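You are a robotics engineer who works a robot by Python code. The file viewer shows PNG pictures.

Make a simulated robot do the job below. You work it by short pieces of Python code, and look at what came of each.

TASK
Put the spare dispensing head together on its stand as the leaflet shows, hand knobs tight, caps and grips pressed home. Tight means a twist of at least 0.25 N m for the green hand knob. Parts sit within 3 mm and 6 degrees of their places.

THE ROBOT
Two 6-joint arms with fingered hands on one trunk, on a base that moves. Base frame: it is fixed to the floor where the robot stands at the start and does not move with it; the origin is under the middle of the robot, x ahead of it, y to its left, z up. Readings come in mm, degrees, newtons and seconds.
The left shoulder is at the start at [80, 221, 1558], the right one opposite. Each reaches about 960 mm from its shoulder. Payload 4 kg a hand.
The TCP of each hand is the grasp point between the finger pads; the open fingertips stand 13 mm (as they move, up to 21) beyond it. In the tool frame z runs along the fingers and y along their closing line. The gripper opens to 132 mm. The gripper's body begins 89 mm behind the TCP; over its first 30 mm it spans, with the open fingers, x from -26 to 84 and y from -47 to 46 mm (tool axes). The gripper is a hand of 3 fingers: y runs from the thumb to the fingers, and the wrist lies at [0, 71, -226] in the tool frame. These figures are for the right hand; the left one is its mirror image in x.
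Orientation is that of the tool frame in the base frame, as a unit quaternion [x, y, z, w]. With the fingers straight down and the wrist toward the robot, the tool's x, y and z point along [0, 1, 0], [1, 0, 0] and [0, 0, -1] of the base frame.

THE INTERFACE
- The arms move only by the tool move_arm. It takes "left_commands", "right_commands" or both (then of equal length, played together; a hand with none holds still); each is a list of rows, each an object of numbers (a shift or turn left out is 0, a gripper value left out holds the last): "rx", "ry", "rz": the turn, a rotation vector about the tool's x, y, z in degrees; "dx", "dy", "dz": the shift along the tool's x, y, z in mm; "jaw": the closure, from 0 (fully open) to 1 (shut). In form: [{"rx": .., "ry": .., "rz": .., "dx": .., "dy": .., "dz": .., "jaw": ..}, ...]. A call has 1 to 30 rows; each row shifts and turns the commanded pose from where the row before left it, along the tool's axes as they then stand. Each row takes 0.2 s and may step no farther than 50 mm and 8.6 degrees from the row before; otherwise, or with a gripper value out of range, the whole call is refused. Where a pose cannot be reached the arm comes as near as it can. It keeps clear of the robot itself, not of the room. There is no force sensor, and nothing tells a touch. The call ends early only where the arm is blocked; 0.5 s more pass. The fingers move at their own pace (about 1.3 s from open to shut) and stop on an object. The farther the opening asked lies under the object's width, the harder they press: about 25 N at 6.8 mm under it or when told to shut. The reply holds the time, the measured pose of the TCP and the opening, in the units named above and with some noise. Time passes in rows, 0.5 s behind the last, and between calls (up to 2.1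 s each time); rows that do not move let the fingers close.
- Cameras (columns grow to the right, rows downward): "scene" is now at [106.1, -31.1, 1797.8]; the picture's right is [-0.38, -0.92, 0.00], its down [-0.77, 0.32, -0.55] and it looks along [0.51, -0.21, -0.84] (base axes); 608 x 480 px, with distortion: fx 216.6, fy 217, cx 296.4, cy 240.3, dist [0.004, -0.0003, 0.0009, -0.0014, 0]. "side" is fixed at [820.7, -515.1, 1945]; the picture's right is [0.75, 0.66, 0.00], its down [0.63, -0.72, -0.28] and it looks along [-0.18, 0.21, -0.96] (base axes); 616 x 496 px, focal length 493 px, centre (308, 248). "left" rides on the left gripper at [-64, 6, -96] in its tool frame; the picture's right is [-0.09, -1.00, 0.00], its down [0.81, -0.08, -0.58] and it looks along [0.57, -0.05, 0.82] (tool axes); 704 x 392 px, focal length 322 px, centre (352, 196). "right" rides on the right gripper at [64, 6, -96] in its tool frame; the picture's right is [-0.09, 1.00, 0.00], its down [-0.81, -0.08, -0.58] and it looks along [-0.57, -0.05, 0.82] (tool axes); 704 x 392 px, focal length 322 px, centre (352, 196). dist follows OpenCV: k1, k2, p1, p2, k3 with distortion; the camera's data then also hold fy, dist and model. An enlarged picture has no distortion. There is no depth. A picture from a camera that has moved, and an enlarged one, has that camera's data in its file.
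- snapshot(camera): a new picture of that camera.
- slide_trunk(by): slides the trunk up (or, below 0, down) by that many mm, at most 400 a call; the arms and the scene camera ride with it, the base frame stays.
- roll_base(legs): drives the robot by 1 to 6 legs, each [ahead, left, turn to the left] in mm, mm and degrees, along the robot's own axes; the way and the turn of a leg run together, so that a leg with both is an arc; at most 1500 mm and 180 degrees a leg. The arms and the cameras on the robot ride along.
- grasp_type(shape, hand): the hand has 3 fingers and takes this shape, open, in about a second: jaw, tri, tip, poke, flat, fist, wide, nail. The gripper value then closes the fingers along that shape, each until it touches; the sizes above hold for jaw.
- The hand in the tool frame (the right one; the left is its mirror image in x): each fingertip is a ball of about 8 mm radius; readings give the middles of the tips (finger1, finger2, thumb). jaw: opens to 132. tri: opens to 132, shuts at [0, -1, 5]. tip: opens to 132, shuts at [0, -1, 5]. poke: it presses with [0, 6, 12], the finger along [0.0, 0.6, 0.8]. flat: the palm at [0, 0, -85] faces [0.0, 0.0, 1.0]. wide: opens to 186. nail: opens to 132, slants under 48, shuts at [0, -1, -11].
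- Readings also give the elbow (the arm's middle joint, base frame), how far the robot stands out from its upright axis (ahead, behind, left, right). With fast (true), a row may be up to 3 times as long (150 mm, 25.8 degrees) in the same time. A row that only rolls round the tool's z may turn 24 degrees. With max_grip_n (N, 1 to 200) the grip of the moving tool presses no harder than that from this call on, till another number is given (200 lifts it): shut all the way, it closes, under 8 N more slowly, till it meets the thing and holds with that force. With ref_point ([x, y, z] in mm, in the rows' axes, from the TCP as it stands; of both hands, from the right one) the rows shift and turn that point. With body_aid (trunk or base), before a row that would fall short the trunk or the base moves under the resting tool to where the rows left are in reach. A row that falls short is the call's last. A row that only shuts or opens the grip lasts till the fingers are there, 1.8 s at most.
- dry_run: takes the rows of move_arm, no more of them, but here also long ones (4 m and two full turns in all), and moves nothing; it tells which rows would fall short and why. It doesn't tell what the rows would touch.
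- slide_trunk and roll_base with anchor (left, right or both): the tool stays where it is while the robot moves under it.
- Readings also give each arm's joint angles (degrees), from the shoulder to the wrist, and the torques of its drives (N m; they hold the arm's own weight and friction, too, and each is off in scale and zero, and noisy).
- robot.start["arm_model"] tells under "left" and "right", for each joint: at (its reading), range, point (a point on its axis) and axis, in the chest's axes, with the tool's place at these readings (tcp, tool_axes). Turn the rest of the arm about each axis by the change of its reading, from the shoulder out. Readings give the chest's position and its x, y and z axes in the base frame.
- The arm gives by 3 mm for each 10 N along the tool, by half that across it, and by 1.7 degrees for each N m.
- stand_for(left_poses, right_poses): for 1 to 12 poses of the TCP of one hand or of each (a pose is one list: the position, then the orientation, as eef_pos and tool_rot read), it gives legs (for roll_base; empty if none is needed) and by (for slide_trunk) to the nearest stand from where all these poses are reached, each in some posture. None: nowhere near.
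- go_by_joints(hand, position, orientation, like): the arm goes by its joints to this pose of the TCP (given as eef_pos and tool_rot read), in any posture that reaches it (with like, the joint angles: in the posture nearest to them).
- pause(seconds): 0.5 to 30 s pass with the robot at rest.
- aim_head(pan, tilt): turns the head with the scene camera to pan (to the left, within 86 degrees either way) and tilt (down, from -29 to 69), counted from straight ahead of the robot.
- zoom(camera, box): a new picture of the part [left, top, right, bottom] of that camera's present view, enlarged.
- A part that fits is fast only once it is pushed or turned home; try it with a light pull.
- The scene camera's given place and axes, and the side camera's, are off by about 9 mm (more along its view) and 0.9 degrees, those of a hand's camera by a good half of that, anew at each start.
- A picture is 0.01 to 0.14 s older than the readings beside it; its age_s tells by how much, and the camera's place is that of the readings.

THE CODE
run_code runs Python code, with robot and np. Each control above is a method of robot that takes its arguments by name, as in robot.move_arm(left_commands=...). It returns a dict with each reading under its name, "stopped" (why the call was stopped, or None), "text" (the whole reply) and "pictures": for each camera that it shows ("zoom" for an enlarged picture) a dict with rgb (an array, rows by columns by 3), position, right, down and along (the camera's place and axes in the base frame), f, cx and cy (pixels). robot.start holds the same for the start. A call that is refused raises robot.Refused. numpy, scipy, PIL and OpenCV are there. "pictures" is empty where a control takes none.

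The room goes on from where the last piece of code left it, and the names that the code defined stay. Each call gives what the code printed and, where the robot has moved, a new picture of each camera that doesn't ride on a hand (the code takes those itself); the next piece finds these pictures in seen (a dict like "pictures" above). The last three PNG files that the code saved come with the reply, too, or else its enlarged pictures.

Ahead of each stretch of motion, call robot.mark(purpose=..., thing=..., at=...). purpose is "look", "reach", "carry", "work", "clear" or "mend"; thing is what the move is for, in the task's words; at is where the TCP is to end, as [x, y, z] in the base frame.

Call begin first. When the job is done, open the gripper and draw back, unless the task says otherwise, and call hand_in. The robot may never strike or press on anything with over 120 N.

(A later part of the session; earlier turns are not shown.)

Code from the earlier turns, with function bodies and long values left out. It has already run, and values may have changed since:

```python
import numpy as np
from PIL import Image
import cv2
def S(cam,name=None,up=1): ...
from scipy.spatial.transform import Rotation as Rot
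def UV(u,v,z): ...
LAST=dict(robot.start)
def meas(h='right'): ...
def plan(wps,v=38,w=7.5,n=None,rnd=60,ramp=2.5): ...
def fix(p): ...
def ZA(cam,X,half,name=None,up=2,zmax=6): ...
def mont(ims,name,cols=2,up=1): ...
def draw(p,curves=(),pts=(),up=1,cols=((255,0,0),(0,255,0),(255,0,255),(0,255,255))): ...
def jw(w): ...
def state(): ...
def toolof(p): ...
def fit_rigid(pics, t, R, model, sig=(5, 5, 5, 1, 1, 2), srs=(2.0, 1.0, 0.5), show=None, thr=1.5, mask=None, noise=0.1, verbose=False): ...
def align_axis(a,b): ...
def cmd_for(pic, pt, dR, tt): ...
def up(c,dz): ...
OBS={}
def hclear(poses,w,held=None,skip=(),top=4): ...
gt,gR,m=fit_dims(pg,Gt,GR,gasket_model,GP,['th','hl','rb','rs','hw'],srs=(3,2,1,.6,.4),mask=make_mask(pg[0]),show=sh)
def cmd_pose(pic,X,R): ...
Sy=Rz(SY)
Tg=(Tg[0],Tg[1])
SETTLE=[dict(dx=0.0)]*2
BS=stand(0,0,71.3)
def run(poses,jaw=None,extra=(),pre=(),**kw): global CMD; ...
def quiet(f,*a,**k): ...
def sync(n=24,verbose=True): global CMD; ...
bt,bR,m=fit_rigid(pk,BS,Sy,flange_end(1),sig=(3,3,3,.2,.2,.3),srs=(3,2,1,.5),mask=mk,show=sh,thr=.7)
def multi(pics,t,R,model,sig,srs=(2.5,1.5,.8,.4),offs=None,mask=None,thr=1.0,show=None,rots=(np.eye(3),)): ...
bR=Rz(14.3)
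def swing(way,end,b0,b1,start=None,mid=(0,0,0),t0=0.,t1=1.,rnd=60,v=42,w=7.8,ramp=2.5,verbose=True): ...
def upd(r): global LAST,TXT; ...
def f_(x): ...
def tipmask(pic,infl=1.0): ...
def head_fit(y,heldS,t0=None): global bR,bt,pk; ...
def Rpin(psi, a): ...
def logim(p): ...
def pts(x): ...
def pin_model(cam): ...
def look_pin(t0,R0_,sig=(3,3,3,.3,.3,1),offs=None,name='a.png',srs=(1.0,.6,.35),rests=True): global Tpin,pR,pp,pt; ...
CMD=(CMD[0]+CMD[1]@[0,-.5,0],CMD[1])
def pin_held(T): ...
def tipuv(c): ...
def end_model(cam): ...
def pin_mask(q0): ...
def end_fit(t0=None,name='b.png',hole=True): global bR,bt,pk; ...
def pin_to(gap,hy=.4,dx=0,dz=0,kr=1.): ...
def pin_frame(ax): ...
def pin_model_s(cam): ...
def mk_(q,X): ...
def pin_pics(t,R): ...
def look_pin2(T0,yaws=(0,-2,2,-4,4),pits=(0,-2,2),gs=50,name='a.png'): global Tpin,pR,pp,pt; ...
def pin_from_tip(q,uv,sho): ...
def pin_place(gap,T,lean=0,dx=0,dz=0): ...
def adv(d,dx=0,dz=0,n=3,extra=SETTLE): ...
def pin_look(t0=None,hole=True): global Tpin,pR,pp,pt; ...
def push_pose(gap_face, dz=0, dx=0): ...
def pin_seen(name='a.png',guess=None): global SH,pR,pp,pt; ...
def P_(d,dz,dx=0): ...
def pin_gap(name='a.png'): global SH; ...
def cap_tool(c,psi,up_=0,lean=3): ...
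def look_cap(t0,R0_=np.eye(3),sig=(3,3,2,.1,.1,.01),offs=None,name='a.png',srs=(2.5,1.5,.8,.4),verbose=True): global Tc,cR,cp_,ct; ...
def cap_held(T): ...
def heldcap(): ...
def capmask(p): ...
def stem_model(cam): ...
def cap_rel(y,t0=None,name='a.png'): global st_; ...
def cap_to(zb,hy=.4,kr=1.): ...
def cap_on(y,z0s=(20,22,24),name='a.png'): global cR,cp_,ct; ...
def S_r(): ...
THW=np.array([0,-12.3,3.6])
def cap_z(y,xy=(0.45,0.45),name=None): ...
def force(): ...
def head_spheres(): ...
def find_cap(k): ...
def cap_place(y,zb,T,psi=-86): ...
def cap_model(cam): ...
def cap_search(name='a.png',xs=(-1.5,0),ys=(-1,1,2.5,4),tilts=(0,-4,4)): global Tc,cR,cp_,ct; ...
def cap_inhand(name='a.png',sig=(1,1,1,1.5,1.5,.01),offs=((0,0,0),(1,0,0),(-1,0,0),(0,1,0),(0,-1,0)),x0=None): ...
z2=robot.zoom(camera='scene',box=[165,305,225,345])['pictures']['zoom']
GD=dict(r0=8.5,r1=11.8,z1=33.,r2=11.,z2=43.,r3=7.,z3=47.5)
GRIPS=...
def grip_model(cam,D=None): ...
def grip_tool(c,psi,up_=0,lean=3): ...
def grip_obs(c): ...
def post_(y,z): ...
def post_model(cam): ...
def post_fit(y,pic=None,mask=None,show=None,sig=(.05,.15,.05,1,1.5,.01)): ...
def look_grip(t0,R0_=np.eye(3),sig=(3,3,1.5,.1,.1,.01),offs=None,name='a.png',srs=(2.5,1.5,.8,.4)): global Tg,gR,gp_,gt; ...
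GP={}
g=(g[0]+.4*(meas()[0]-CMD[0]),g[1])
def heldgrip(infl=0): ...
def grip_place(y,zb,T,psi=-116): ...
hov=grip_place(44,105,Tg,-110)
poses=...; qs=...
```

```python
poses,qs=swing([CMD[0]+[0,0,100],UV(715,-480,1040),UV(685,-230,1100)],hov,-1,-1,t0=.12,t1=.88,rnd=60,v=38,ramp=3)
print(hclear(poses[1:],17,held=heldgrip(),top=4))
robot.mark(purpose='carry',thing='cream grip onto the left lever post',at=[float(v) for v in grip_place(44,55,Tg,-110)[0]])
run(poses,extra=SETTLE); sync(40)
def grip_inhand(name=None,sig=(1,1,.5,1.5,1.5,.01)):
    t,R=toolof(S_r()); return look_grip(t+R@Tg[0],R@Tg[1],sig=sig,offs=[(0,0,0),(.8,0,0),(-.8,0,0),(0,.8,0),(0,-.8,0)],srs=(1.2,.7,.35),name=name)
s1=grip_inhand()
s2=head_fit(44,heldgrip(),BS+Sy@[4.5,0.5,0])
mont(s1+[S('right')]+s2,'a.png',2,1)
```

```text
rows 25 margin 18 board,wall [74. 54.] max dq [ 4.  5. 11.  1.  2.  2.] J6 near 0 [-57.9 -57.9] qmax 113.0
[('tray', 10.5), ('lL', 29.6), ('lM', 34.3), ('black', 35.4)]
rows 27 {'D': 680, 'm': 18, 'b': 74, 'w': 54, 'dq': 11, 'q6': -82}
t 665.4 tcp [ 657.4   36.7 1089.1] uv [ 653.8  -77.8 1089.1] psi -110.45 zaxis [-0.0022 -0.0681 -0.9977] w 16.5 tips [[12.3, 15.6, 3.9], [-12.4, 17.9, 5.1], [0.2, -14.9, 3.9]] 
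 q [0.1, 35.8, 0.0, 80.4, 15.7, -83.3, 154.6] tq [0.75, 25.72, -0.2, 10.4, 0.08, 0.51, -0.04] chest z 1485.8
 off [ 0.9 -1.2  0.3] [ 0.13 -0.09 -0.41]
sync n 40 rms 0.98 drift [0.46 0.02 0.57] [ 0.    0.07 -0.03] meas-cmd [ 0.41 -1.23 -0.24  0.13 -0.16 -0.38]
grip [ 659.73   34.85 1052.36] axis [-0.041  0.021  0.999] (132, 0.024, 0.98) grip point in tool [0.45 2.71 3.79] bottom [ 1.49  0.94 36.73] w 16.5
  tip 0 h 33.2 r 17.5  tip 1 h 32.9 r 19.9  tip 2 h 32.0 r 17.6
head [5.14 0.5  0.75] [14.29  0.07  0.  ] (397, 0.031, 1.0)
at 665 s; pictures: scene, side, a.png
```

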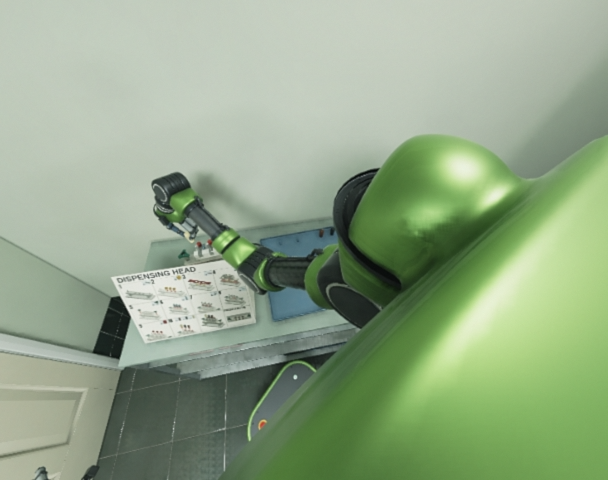

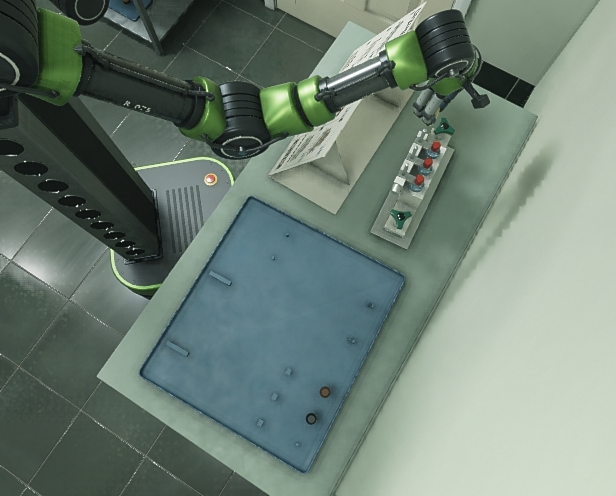

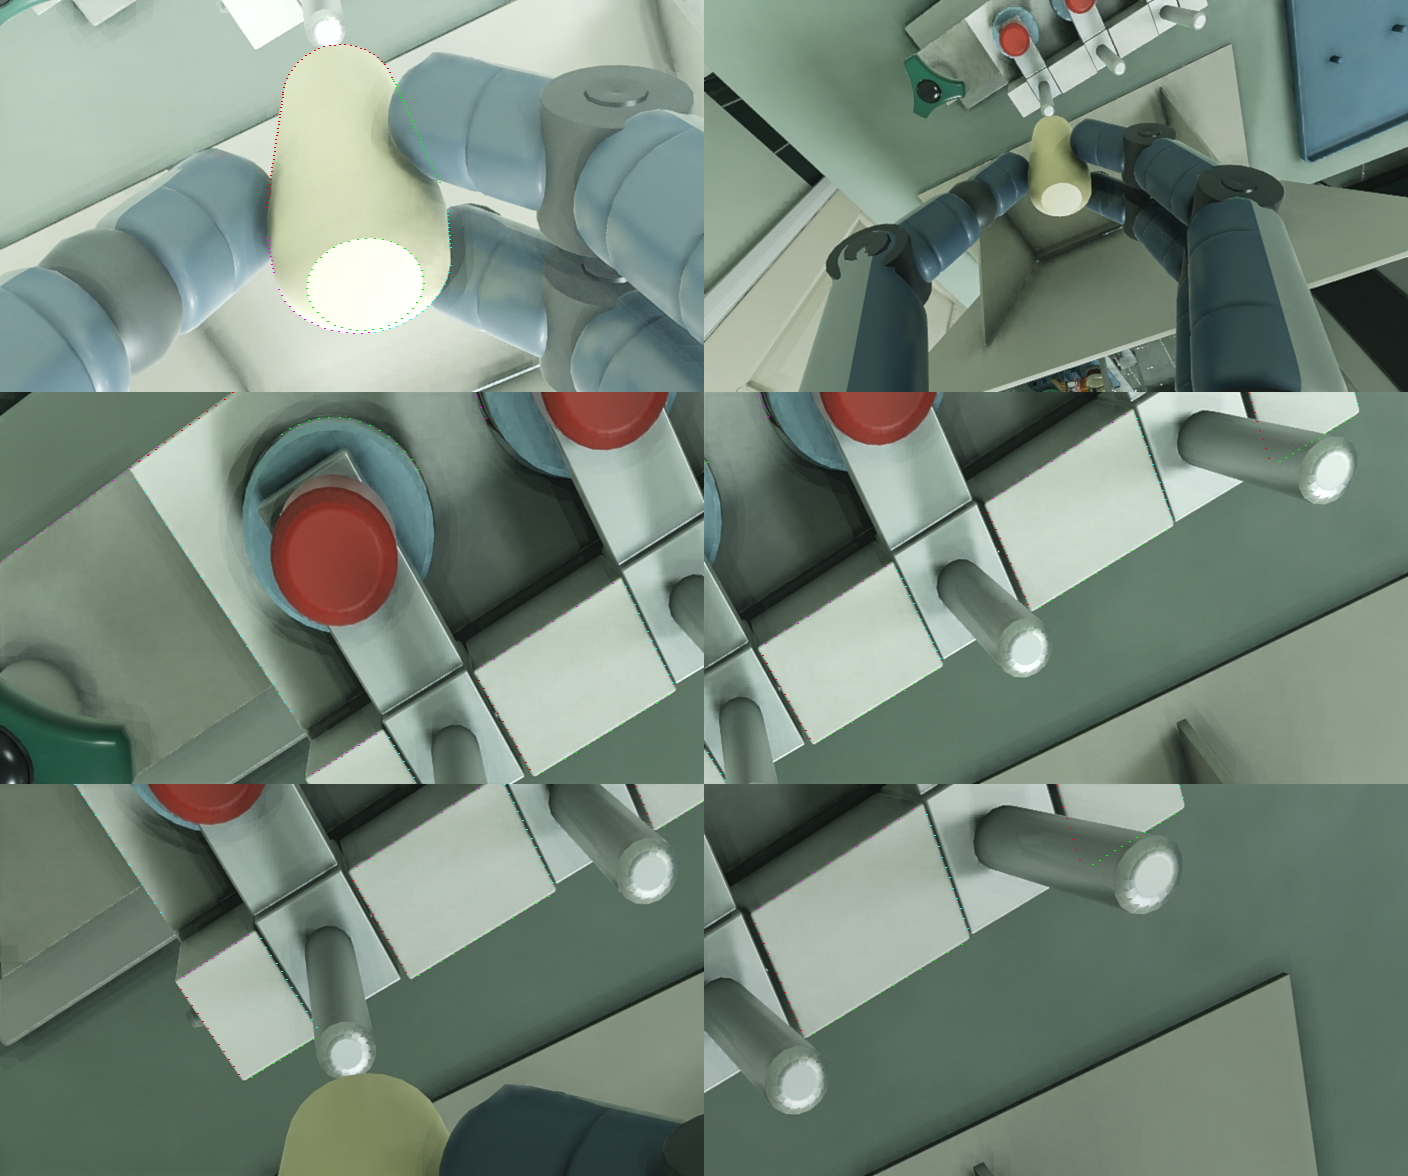

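```python
sh=[]; PT={}
def post_fit(y,mask=None,show=None,sig=(.05,.15,.05,1,1.5,.01),c=42,half=20):
    o=bt+bR@[-36,y,11.1]; q=[logim(ZA('right',o+[0,0,c],half))]
    tm=tipmask(q[0]); mk=tm if mask is None else (lambda a,X:tm(a,X)&mask(a,X))
    a,b,m=fit_rigid(q,o,bR,post_model,sig,srs=(1.2,.6,.3),mask=mk,thr=.5,show=show)
    top=a+b@[0,0,58.6]; e=bR.T@(top-bt)-[-36,y,0]; print('post',y,'top in body',e.round(2),'base',(bR.T@(a-o)).round(2),m); return e
for y in(44,0,-44): PT[y]=post_fit(y,show=sh)
mont(sh,'a.png',2,1)
print('grip bottom in body',(bR.T@(gt-bt)-[-36,44,0]).round(2),'tilt',np.degrees((bR.T@gR[:,2])[:2]).round(2))
```

```text
post 44 top in body [ 1.08  0.31 69.7 ] base [0.16 0.52 0.01] (96, 0.068, 0.96)
post 0 top in body [ 0.92  0.27 69.7 ] base [0.04 0.08 0.01] (105, 0.057, 0.98)
post -44 top in body [ 0.3   0.21 69.7 ] base [0.02 0.14 0.  ] (107, 0.035, 0.95)
grip bottom in body [  2.15  -0.38 104.42] tilt [-1.99  1.83]
at 665 s; pictures: a.png
```

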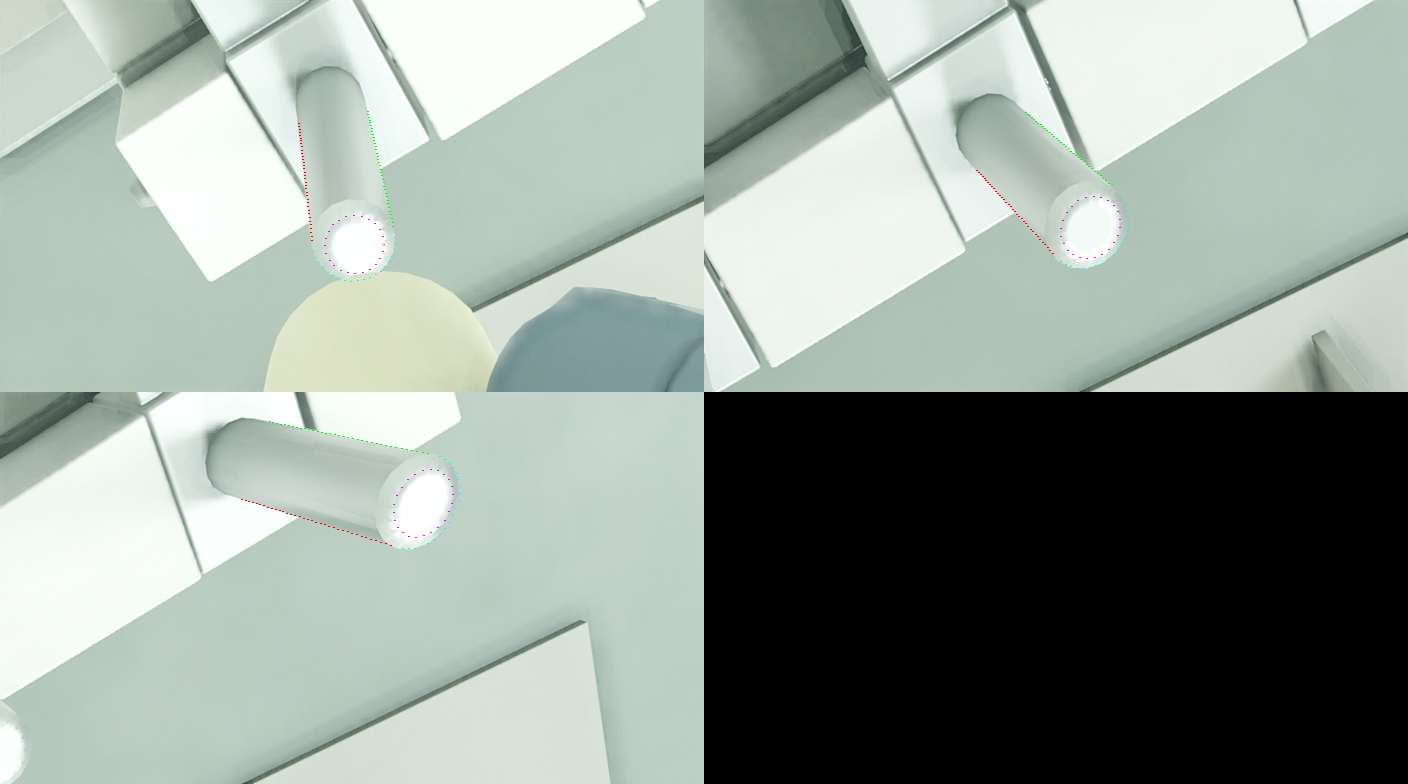

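```python
PTT={44:np.array([1.2,.3,70.1]),0:np.array([1.05,.27,70.1]),-44:np.array([.45,.2,70.1])}
def grip_to(y,zb,hy=.4,kr=1.):
    ax=bR@np.array([PTT[y][0]/59,0,1.]); ax/=np.linalg.norm(ax)
    dR=Rot.from_rotvec(kr*Rot.from_matrix(align_axis(gR[:,2],ax)).as_rotvec()).as_matrix()
    tt=bt+bR@([-36,y,0]+PTT[y])+ax*(zb-PTT[y][2])
    c=cmd_for(gp_[0],gt,dR,tt); h=meas()[0]-CMD[0]; return (c[0]+hy*h,c[1])
def grip_rel(y,name='a.png'):
    s1=grip_inhand(); s2=quiet(head_fit,y,heldgrip(),bt)
    e=bR.T@(gt-bt)-[-36,y,0]-PTT[y]; tl=np.degrees((bR.T@gR[:,2])[:2]-[PTT[y][0]/59,0])
    print('head',(Sy.T@(bt-BS)).round(2),'| grip bottom - post top',e.round(2),'tilt to post',tl.round(2))
    q=logim(ZA('right',bt+bR@[-36,y,45],24)); o=bt+bR@[-36,y,11.1]; M=align_axis(np.array([0,0,1.]),(bR@np.array([PTT[y][0]/59,0,1.]))/np.hypot(1,PTT[y][0]/59))
    o=o+bR@[0,PTT[y][1],0]
    im=draw(q,[o+C@M.T for C in post_model(M.T@(fix(q)['position']-o))])
    mont(s1+[im],name,2,1); return e
c=grip_to(44,73.5); print((c[0]-CMD[0]).round(2))
P_=plan([c],start=CMD,v=12) if False else None
sl=Rot.from_matrix(c[1]@CMD[1].T).as_rotvec()
poses=[(CMD[0]+(c[0]-CMD[0])*s,Rot.from_rotvec(sl*min(1,s*1.3)).as_matrix()@CMD[1]) for s in(.15,.45,.75,.93,1)]; poses[-1]=c
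run(poses,extra=SETTLE)
e=grip_rel(44)
```

```text
[  1.2   -0.71 -30.95]
rows 7 {'D': 618, 'm': 18, 'b': 68, 'w': 115, 'dq': 2, 'q6': -82}
t 666.9 tcp [ 659.4   37.3 1056.8] uv [ 655.9  -77.5 1056.8] psi -109.87 zaxis [-0.0631 -0.0567 -0.9964] w 16.5 tips [[12.3, 15.6, 3.9], [-12.4, 17.9, 5.1], [0.2, -14.9, 3.9]] 
 q [1.5, 35.7, 0.0, 75.0, 19.6, -79.7, 153.1] tq [0.8, 25.77, -0.11, 10.65, 0.14, 0.45, -0.02] chest z 1485.8
 off [ 1.2  0.1 -1.6] [-0.19 -0.15 -0.  ]
grip [ 660.2    35.28 1018.89] axis [0.02 0.01 1.  ] (130, 0.022, 0.99) grip point in tool [0.42 2.73 3.84] bottom [ 1.49  1.   36.77] w 16.5
  tip 0 h 33.2 r 17.5  tip 1 h 33.0 r 19.9  tip 2 h 32.0 r 17.6
head [ 5.47 -0.59 -0.51] | grip bottom - post top [1.55 0.52 2.36] tilt to post [0.36 0.22]
at 667 s; pictures: scene, side, a.png
```

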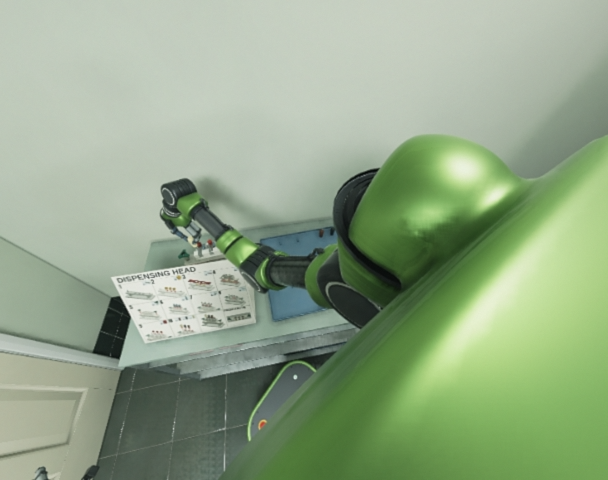

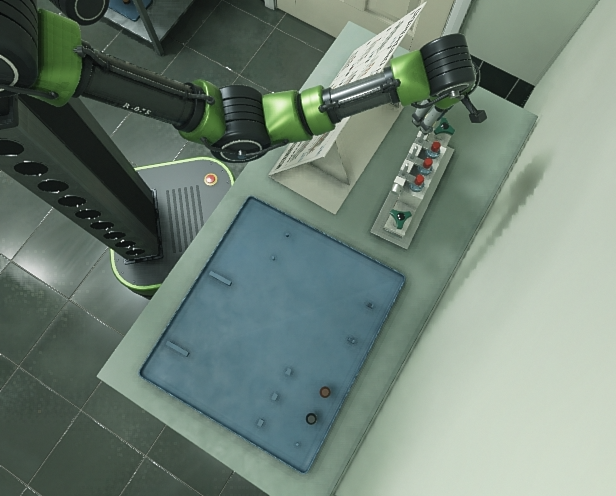

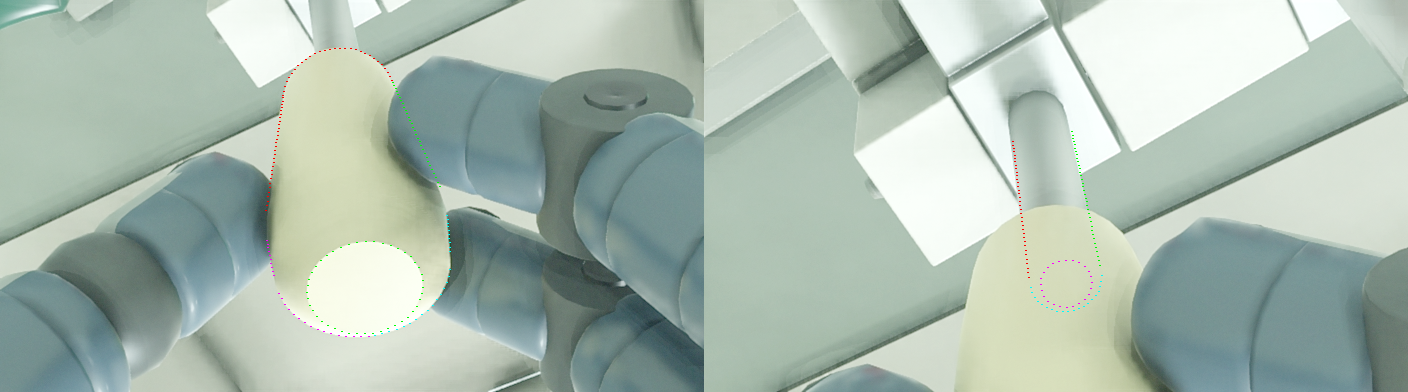

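```python
tqA=np.array(LAST['right_joint torques'])
run([(CMD[0]+bR@[-1.5,-.5,-.8],CMD[1])],extra=SETTLE)
e=grip_rel(44)
```

```text
rows 3 {'D': 617, 'm': 19, 'b': 67, 'w': 117, 'dq': 0, 'q6': -79}
t 667.5 tcp [ 656.7   36.6 1056.6] uv [ 653.1  -77.8 1056.6] psi -109.87 zaxis [-0.0631 -0.0567 -0.9964] w 16.5 tips [[12.3, 15.6, 3.9], [-12.4, 17.9, 5.1], [0.2, -14.9, 3.9]] 
 q [1.4, 35.2, 0.0, 75.6, 19.5, -79.8, 153.3] tq [0.18, 25.86, -0.1, 10.3, 0.08, 0.41, 0.01] chest z 1485.8
 off [-0.2  0.2 -1. ] [-0.19 -0.15 -0.  ]
grip [ 657.63   34.6  1018.36] axis [0.019 0.01  1.   ] (132, 0.021, 0.98) grip point in tool [0.41 2.73 3.86] bottom [ 1.49  1.   36.79] w 16.5
  tip 0 h 33.2 r 17.5  tip 1 h 33.0 r 19.9  tip 2 h 32.0 r 17.6
head [5.48 0.06 0.02] | grip bottom - post top [-1.15 -0.08  1.26] tilt to post [0.27 0.23]
at 668 s; pictures: scene, side, a.png
```

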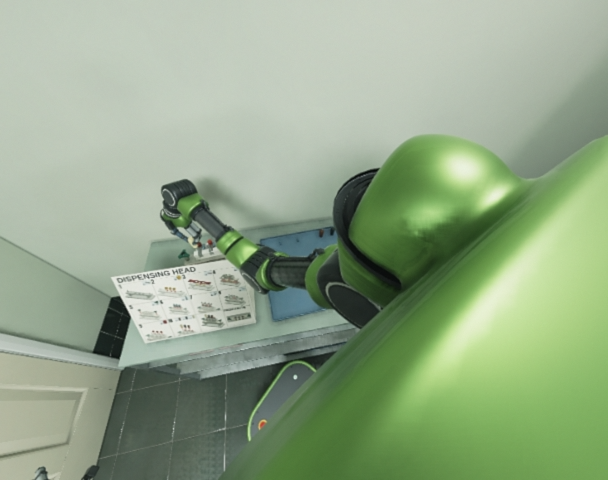

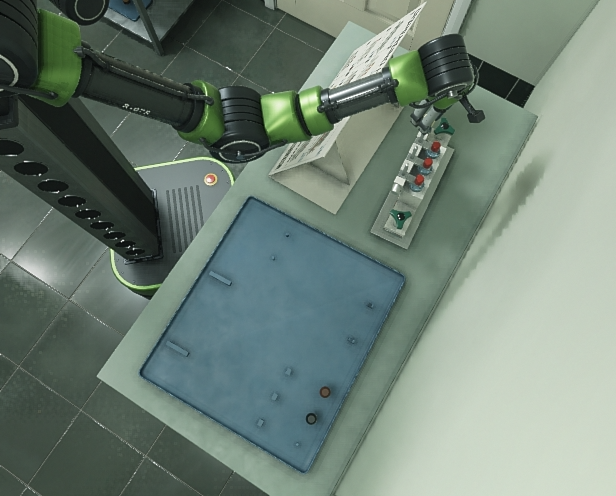

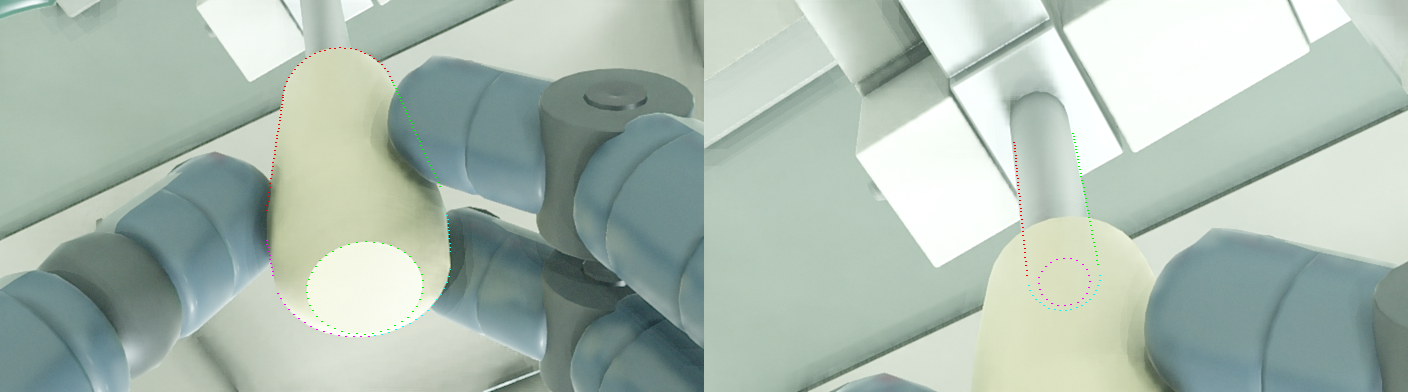

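```python
c1=(CMD[0]+bR@[.7,.05,-.5],CMD[1])
run([c1,up(c1,-2.5),up(c1,-6)],extra=SETTLE); print('F',force().round(1))
e=grip_rel(44)
```

```text
rows 5 {'D': 620, 'm': 19, 'b': 65, 'w': 116, 'dq': 0, 'q6': -79}
t 668.6 tcp [ 656.5   36.6 1051.8] uv [ 652.9  -77.7 1051.8] psi -109.87 zaxis [-0.0631 -0.0567 -0.9964] w 15.2 tips [[12.0, 16.0, 4.5], [-11.9, 17.3, 5.1], [-0.2, -14.1, 4.1]] 
 q [1.5, 35.0, 0.0, 75.2, 19.6, -79.2, 153.0] tq [-0.24, 26.44, -0.13, 9.77, 0.08, 0.44, 0.01] chest z 1485.8
 off [-1.   0.   0.7] [-0.19 -0.15 -0.  ]
F [-0.3 -0.6  1.4]
grip [ 657.87   33.61 1013.44] axis [ 0.001 -0.008  1.   ] (133, 0.029, 0.97) grip point in tool [0.55 2.77 3.65] bottom [ 2.12  0.35 36.52] w 15.2
  tip 0 h 32.6 r 17.5  tip 1 h 33.2 r 19.2  tip 2 h 31.3 r 16.8
head [ 4.15 -0.52 -0.37] | grip bottom - post top [ 0.25 -0.53 -3.22] tilt to post [-0.97 -0.55]
at 669 s; pictures: scene, side, a.png
```

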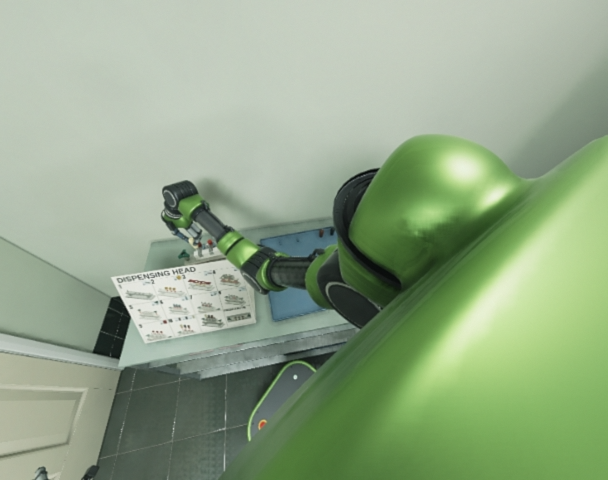

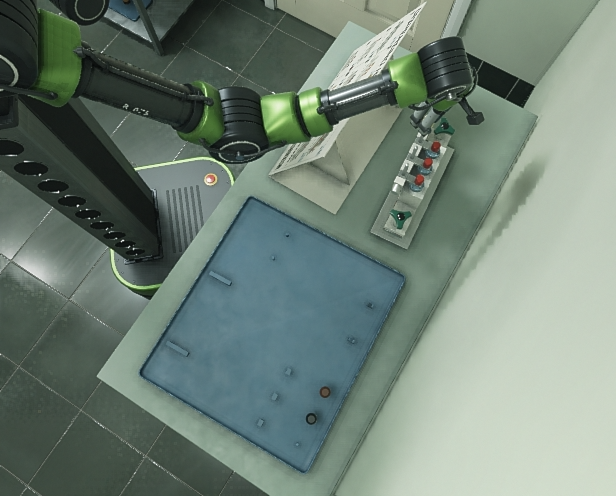

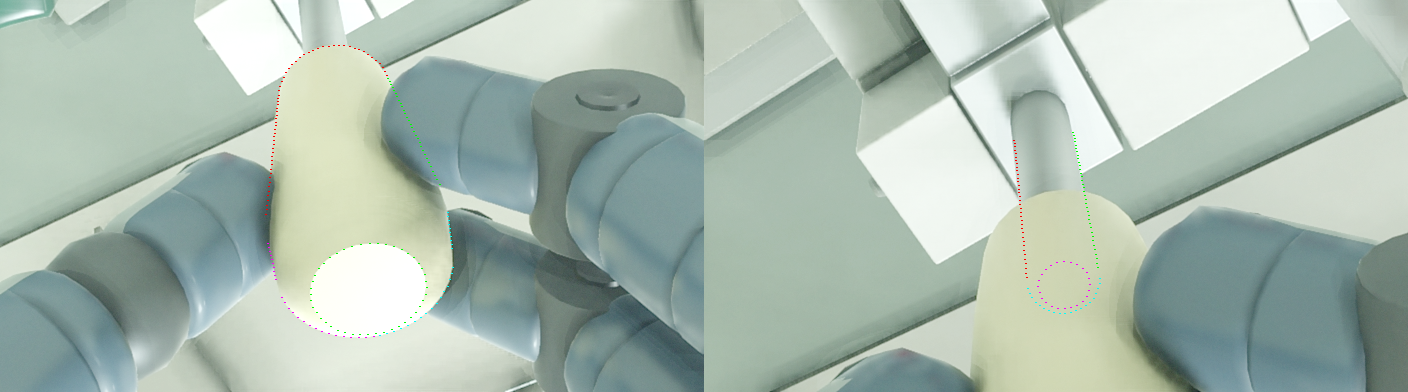

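```python
c1=(CMD[0]+bR@[.4,.2,-3],CMD[1]); ax=bR@np.array([.02,0,1.])
run([c1,(c1[0]-ax*5,c1[1]),(c1[0]-ax*9.5,c1[1]),(c1[0]-ax*12,c1[1])],extra=SETTLE); print('F',force().round(1))
e=grip_rel(44)
```

```text
rows 6 {'D': 625, 'm': 20, 'b': 59, 'w': 116, 'dq': 1, 'q6': -78}
t 670.1 tcp [ 656.2   39.  1036.6] uv [ 653.   -75.3 1036.6] psi -109.88 zaxis [-0.061  -0.0549 -0.9966] w 14.0 tips [[12.0, 16.0, 4.5], [-11.9, 17.3, 5.1], [-0.4, -12.9, 4.3]] 
 q [1.4, 34.7, 0.0, 73.2, 19.7, -77.0, 152.2] tq [-0.2, 21.78, -0.09, 8.01, 0.03, 0.25, 0.0] chest z 1486.1
 off [-1.5  2.2  0.5] [-0.08 -0.28 -0.  ]
F [-0.3 -1.2  7. ]
grip [ 658.13   34.48 1001.86] axis [ 0.047 -0.004  0.999] (84, 0.054, 0.9) grip point in tool [0.57 3.67 1.73] bottom [ 0.58  1.69 34.67] w 14.0
  tip 0 h 31.0 r 16.9  tip 1 h 30.5 r 18.6  tip 2 h 29.4 r 16.4
head [ 5.6  -0.73 -0.43] | grip bottom - post top [ -0.65   0.4  -14.58] tilt to post [ 1.75 -1.08]
at 670 s; pictures: scene, side, a.png
```

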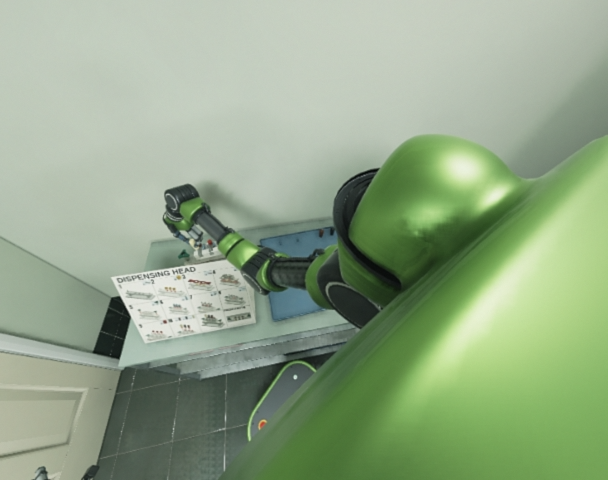

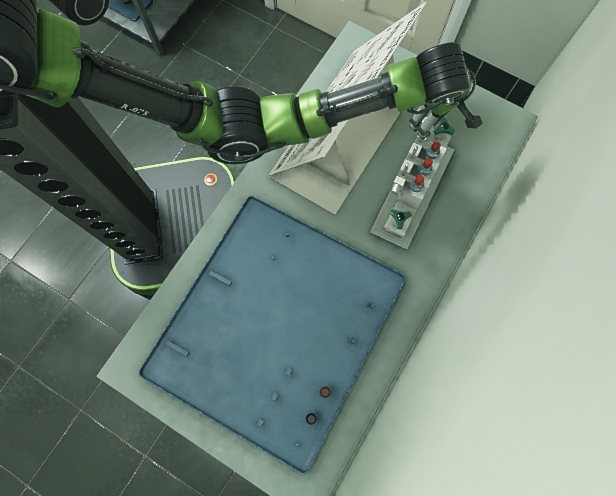

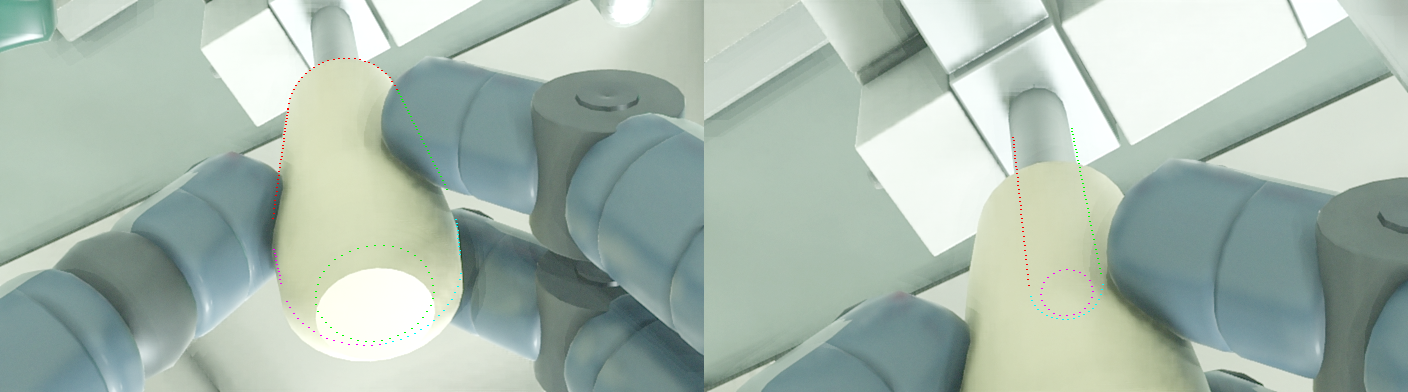

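```python
def grip_on(y,zs=(52,55,58,61),name='a.png',sig=(.6,.6,2.5,1.5,1.5,.01)):
    global gt,gR,gp_,Tg
    t,R=toolof(S_r())
    quiet(head_fit,y,np.array([[*(R.T@(bt+bR@[-35,y,z]-t)),r] for z,r in[(56,10),(64,10.5),(74,11.5),(84,12),(94,12.5),(102,12)]]),bt)
    t0=bt+bR@[-36+PTT[y][0]*.8,y+PTT[y][1],0]; gp_=[logim(ZA('right',t0+[0,0,np.mean(zs)+30],29))]; sh=[]
    gt,gR,m=multi(gp_,t0,bR,grip_model,sig,srs=(1.5,.8,.4),offs=[(0,0,z) for z in zs],mask=tipmask(gp_[0]),thr=.7,show=sh)
    e=bR.T@(gt-bt)-[-36,y,0]; print('head',(Sy.T@(bt-BS)).round(2),'grip bottom',e.round(2),'tilt',np.degrees((bR.T@gR[:,2])[:2]).round(2),m)
    t,R=toolof(gp_[0]); Tg=(R.T@(gt-t),R.T@gR); print(' tips over the grip top',[(bR.T@(t+R@np.array(x)-gt-gR[:,2]*GD['z3'])).round(1).tolist() for x in LAST['right_fingertips']])
    mont(sh+[ZA('side',t0+[0,0,70],35)['rgb'][50:442]],name,2,1); return e
e=grip_on(44)
```

```text
head [ 5.59 -0.73 -0.45] grip bottom [ 1.71  0.26 57.91] tilt [0.45 0.18] (135, 0.035, 0.93)
 tips over the grip top [[5.2, -16.4, -22.1], [-17.1, -7.7, -21.3], [5.8, 15.1, -23.1]]
at 670 s; pictures: a.png
```

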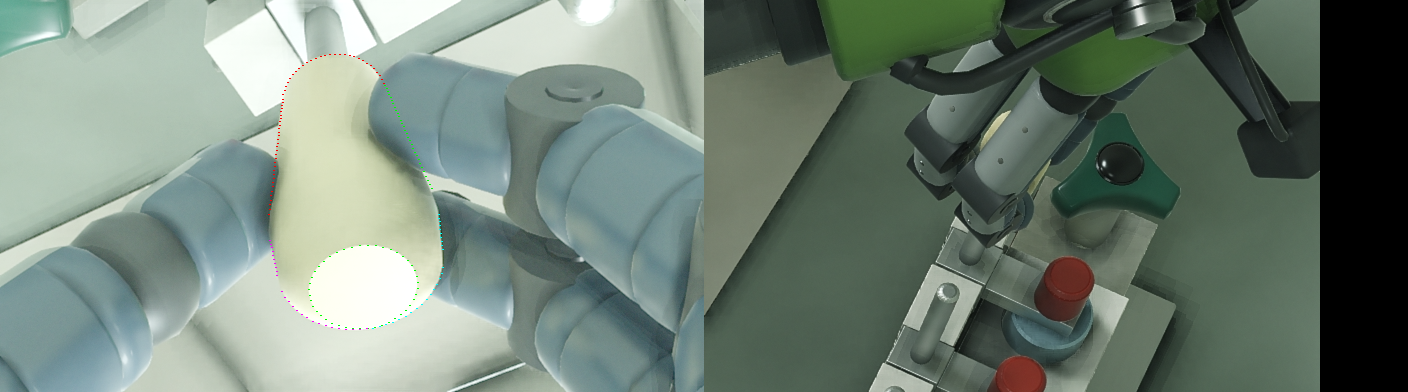

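```python
z=robot.zoom(camera='scene',box=[199,311,225,331])['pictures']['zoom']
print(z['rgb'].shape,z['f'])
a=cv2.resize(np.asarray(z2['rgb'])[100:280,350:600],None,fx=5,fy=5,interpolation=cv2.INTER_CUBIC)
Image.fromarray(a).save('a.png'); Image.fromarray(cv2.resize(np.asarray(z['rgb']),None,fx=2,fy=2,interpolation=cv2.INTER_CUBIC)).save('b.png')
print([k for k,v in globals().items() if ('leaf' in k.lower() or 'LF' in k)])
```

```text
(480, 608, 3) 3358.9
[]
at 670 s; pictures: a.png, b.png
```

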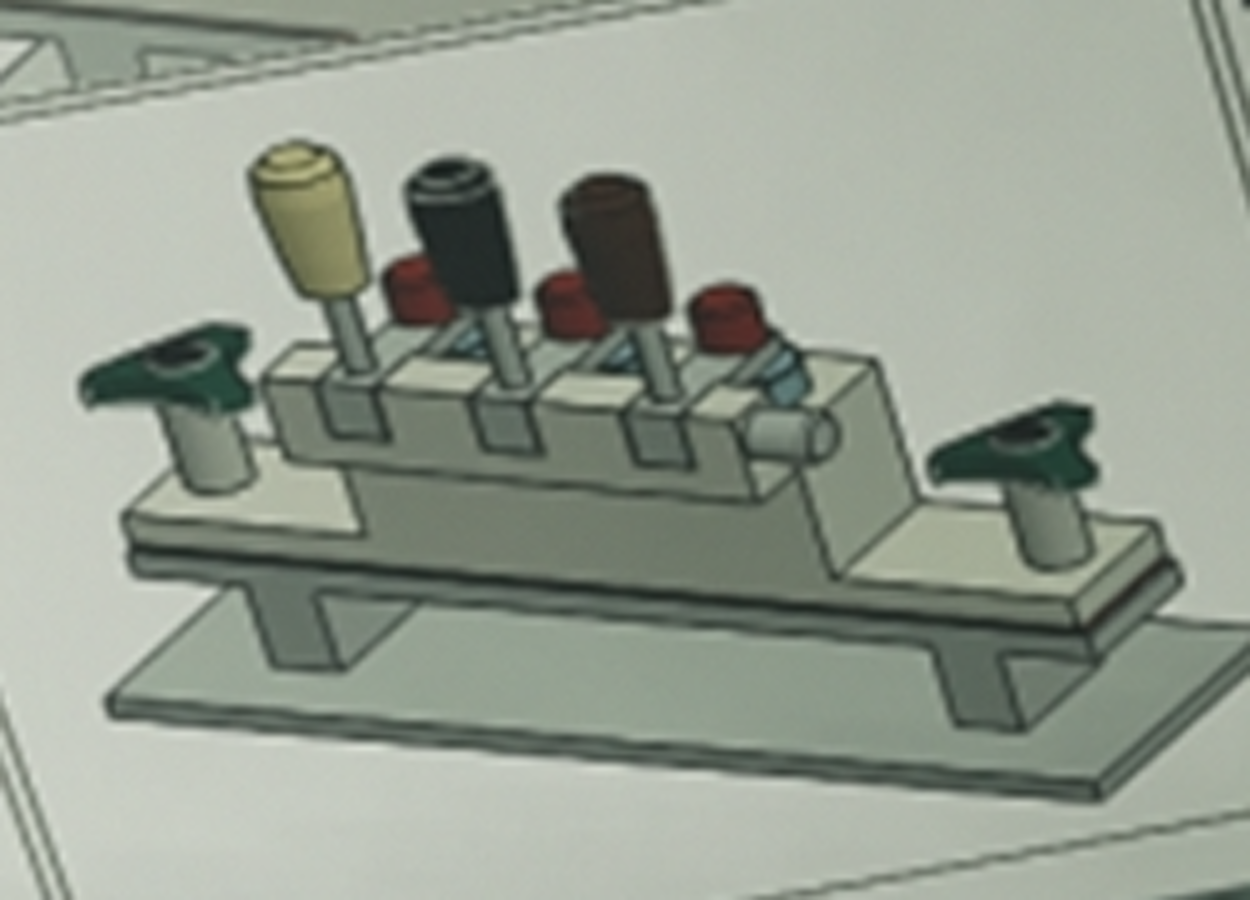

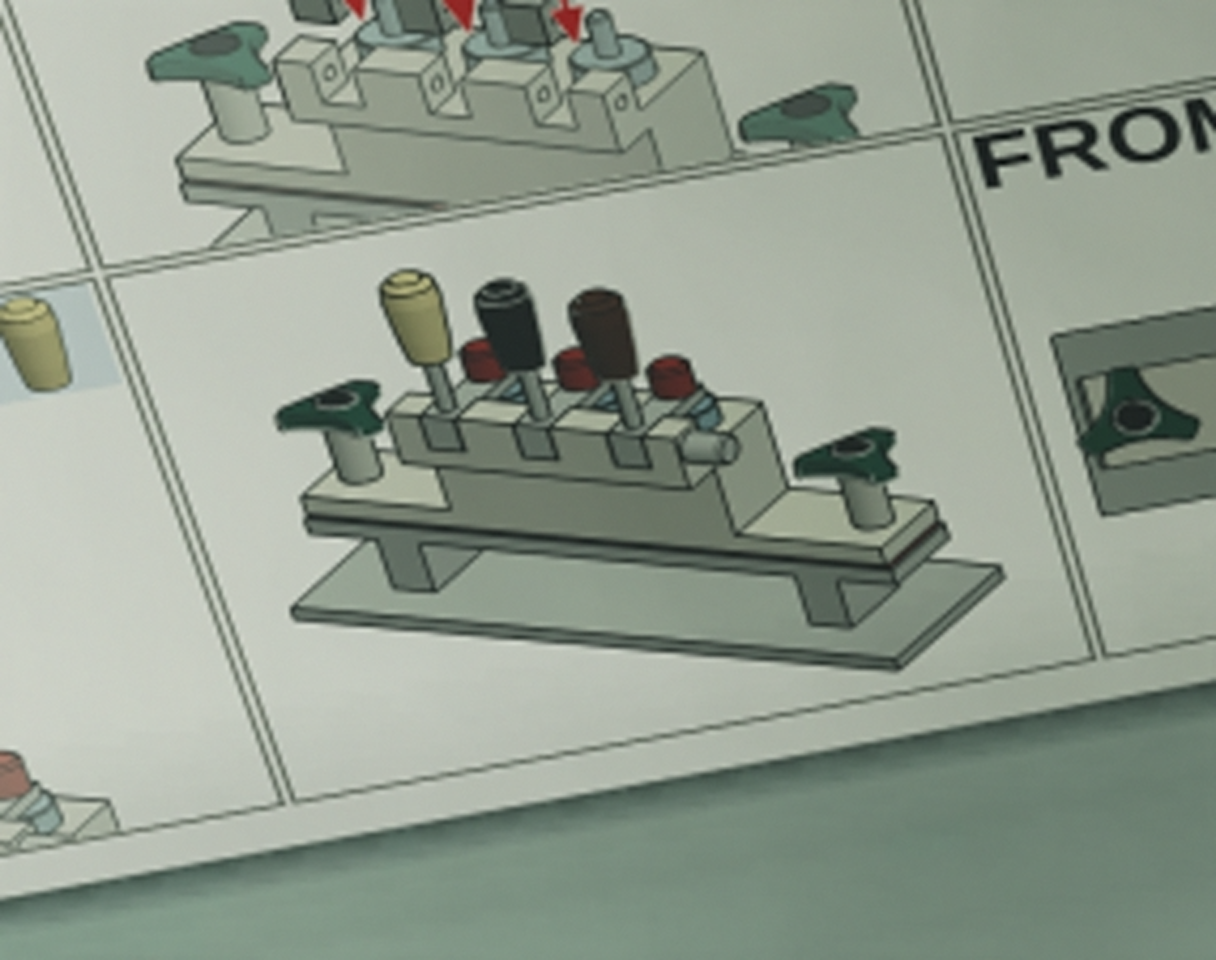

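```python
robot.mark(purpose='work',thing='press the cream grip home',at=[float(v) for v in CMD[0]+[-6,-12,28]])
upd(robot.move_arm(right_commands=[dict(jaw=jw(28))])); state()
e=grip_on(44)
```

```text
t 671.3 tcp [ 657.5   36.9 1035.3] uv [ 653.9  -77.6 1035.3] psi -109.88 zaxis [-0.063  -0.0547 -0.9965] w 28.7 tips [[12.5, 22.2, 4.6], [-12.6, 22.5, 5.1], [0.3, -22.5, 4.3]] 
 q [1.4, 34.5, 0.0, 73.2, 19.7, -76.9, 152.2] tq [0.22, 26.26, -0.08, 9.8, 0.08, 0.44, -0.01] chest z 1486.0
head [ 4.82 -0.85 -0.6 ] grip bottom [1.670e+00 3.000e-02 5.776e+01] tilt [ 0.46 -0.15] (179, 0.049, 0.94)
 tips over the grip top [[2.4, -22.0, -24.1], [-20.5, -11.9, -23.2], [9.7, 23.7, -26.1]]
at 671 s; pictures: scene, side, a.png
```

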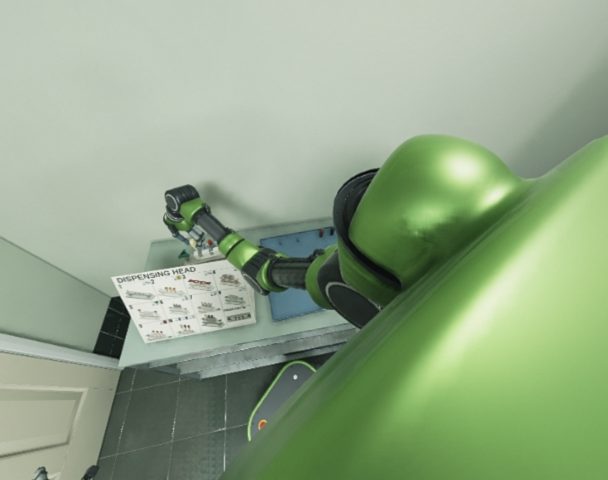

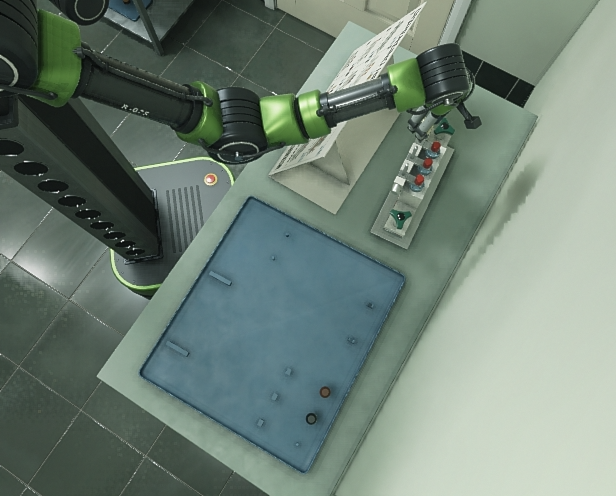

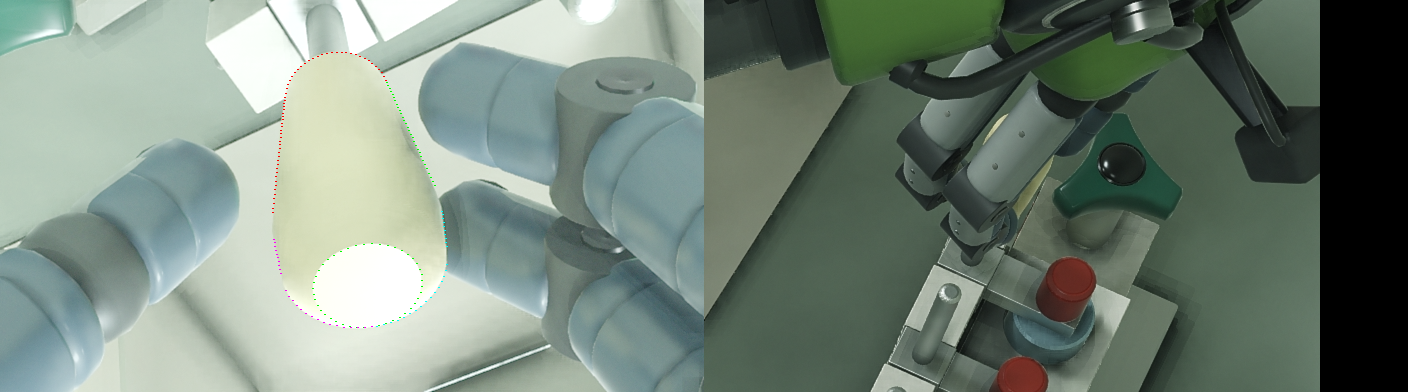

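```python
def thumb_over(y,h=14.,dxy=(0,0)):
    t,R=toolof(gp_[0]); top=bt+bR@[-36+PTT[y][0]*1.55+dxy[0],y+PTT[y][1]+dxy[1],(bR.T@(gt-bt))[2]-.7+GD['z3']]
    return cmd_pose(gp_[0],top+[0,0,h]-R@THW,R)
g=thumb_over(44); print((Sy.T@(g[0]-CMD[0])).round(1))
s0=CMD[0]+Sy@[-.3,-1.2,0]; H=g[0][2]-CMD[0][2]
poses=[(s0+[0,0,5],CMD[1]),(s0+[0,0,18],CMD[1]),(s0+[0,0,32],CMD[1]),(np.r_[(s0*.6+g[0]*.4)[:2],g[0][2]],CMD[1]),(g[0],CMD[1])]
run(poses,jaw=[jw(28),jw(28),jw(28),jw(28),jw(8)],extra=SETTLE)
tqA=np.array(LAST['right_joint torques'])
e=grip_on(44,zs=(55,58))
```

```text
[ -5.4 -14.3  37.9]
rows 7 {'D': 623, 'm': 18, 'b': 61, 'w': 116, 'dq': 2, 'q6': -83}
t 673.3 tcp [ 655.8   21.2 1074.4] uv [ 649.6  -92.8 1074.4] psi -109.88 zaxis [-0.063  -0.0547 -0.9965] w 7.3 tips [[11.9, 11.0, 4.8], [-12.0, 11.3, 4.8], [0.0, -13.0, 3.4]] 
 q [2.4, 34.0, 0.0, 80.6, 19.8, -83.7, 153.7] tq [0.2, 25.88, -0.12, 9.97, 0.06, 0.41, 0.01] chest z 1486.0
 off [-0.2 -0.5  0.4] [-0.07 -0.16 -0.  ]
head [ 5.15 -0.08 -0.04] grip bottom [ 1.47 -0.08 57.87] tilt [ 0.28 -0.07] (129, 0.049, 0.84)
 tips over the grip top [[1.9, -27.0, 12.5], [-19.9, -17.4, 13.7], [1.0, -0.2, 12.9]]
at 673 s; pictures: scene, side, a.png
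```

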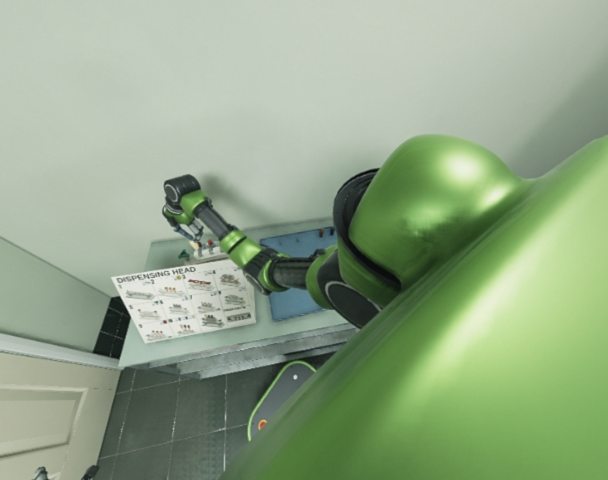

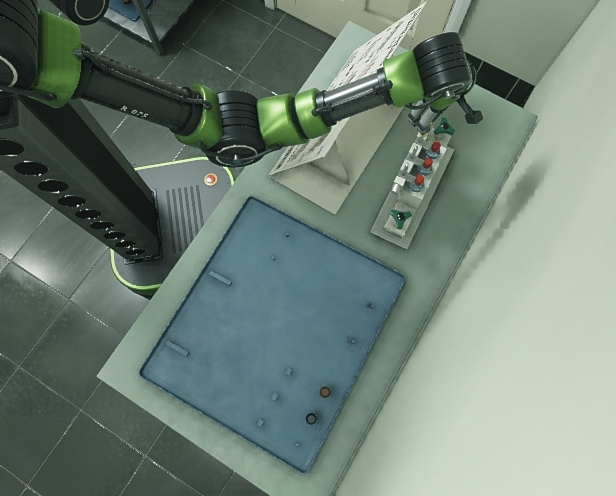

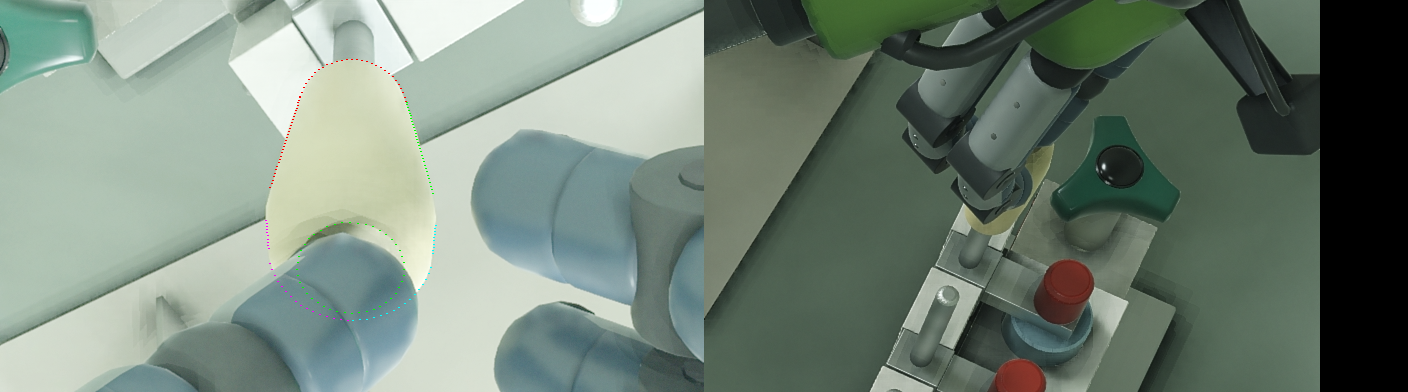

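```python
for k in('stand','plate'):
    for o in OBS[k]: print(k,o[0],(Sy.T@(o[1]-BS)).round(1) if len(o[1])==3 else o[1],o[3],o[4])
P0=CMD
run([(P0[0]+Sy@[0,0,-2.5],P0[1]),(P0[0]+Sy@[.3,.5,-6],P0[1]),(P0[0]+Sy@[.7,1.2,-10.5],P0[1])],extra=SETTLE); print('F',(Sy.T@force()).round(1))
e=grip_on(44,zs=(53,55.5,58))
```

```text
stand b [  0.    0.  -71.3] [ -24. -140.  -60.] [ 24. 140.   0.]
stand c [668.49156004 117.58829338] 870 906
stand c [ 728.307933   -118.96614333] 870 906
plate b [   0.     0.  -947.1] [ -46. -148.  820.] [ 46. 148. 831.]
rows 5 {'D': 605, 'm': 19, 'b': 67, 'w': 119, 'dq': 1, 'q6': -83}
t 674.9 tcp [ 656.5   24.4 1069.1] uv [ 650.8  -89.7 1069.1] psi -109.89 zaxis [-0.0583 -0.0471 -0.9972] w 8.4 tips [[12.4, 11.9, 4.4], [-12.0, 11.3, 4.8], [1.1, -11.5, 3.1]] 
 q [2.2, 34.1, 0.0, 79.4, 19.8, -82.2, 153.4] tq [0.09, 16.33, -0.13, 4.02, -0.23, 0.05, -0.02] chest z 1486.8
 off [0.2 1.4 5.6] [ 0.36 -0.43 -0.01]
F [-0.  -2.6 16.1]
head [4.01 0.86 0.25] grip bottom [ 0.97  0.44 55.75] tilt [0.12 0.28] (121, 0.077, 0.88)
 tips over the grip top [[3.6, -25.8, 10.6], [-18.3, -15.1, 11.4], [3.1, 0.3, 11.2]]
at 675 s; pictures: scene, side, a.png
```

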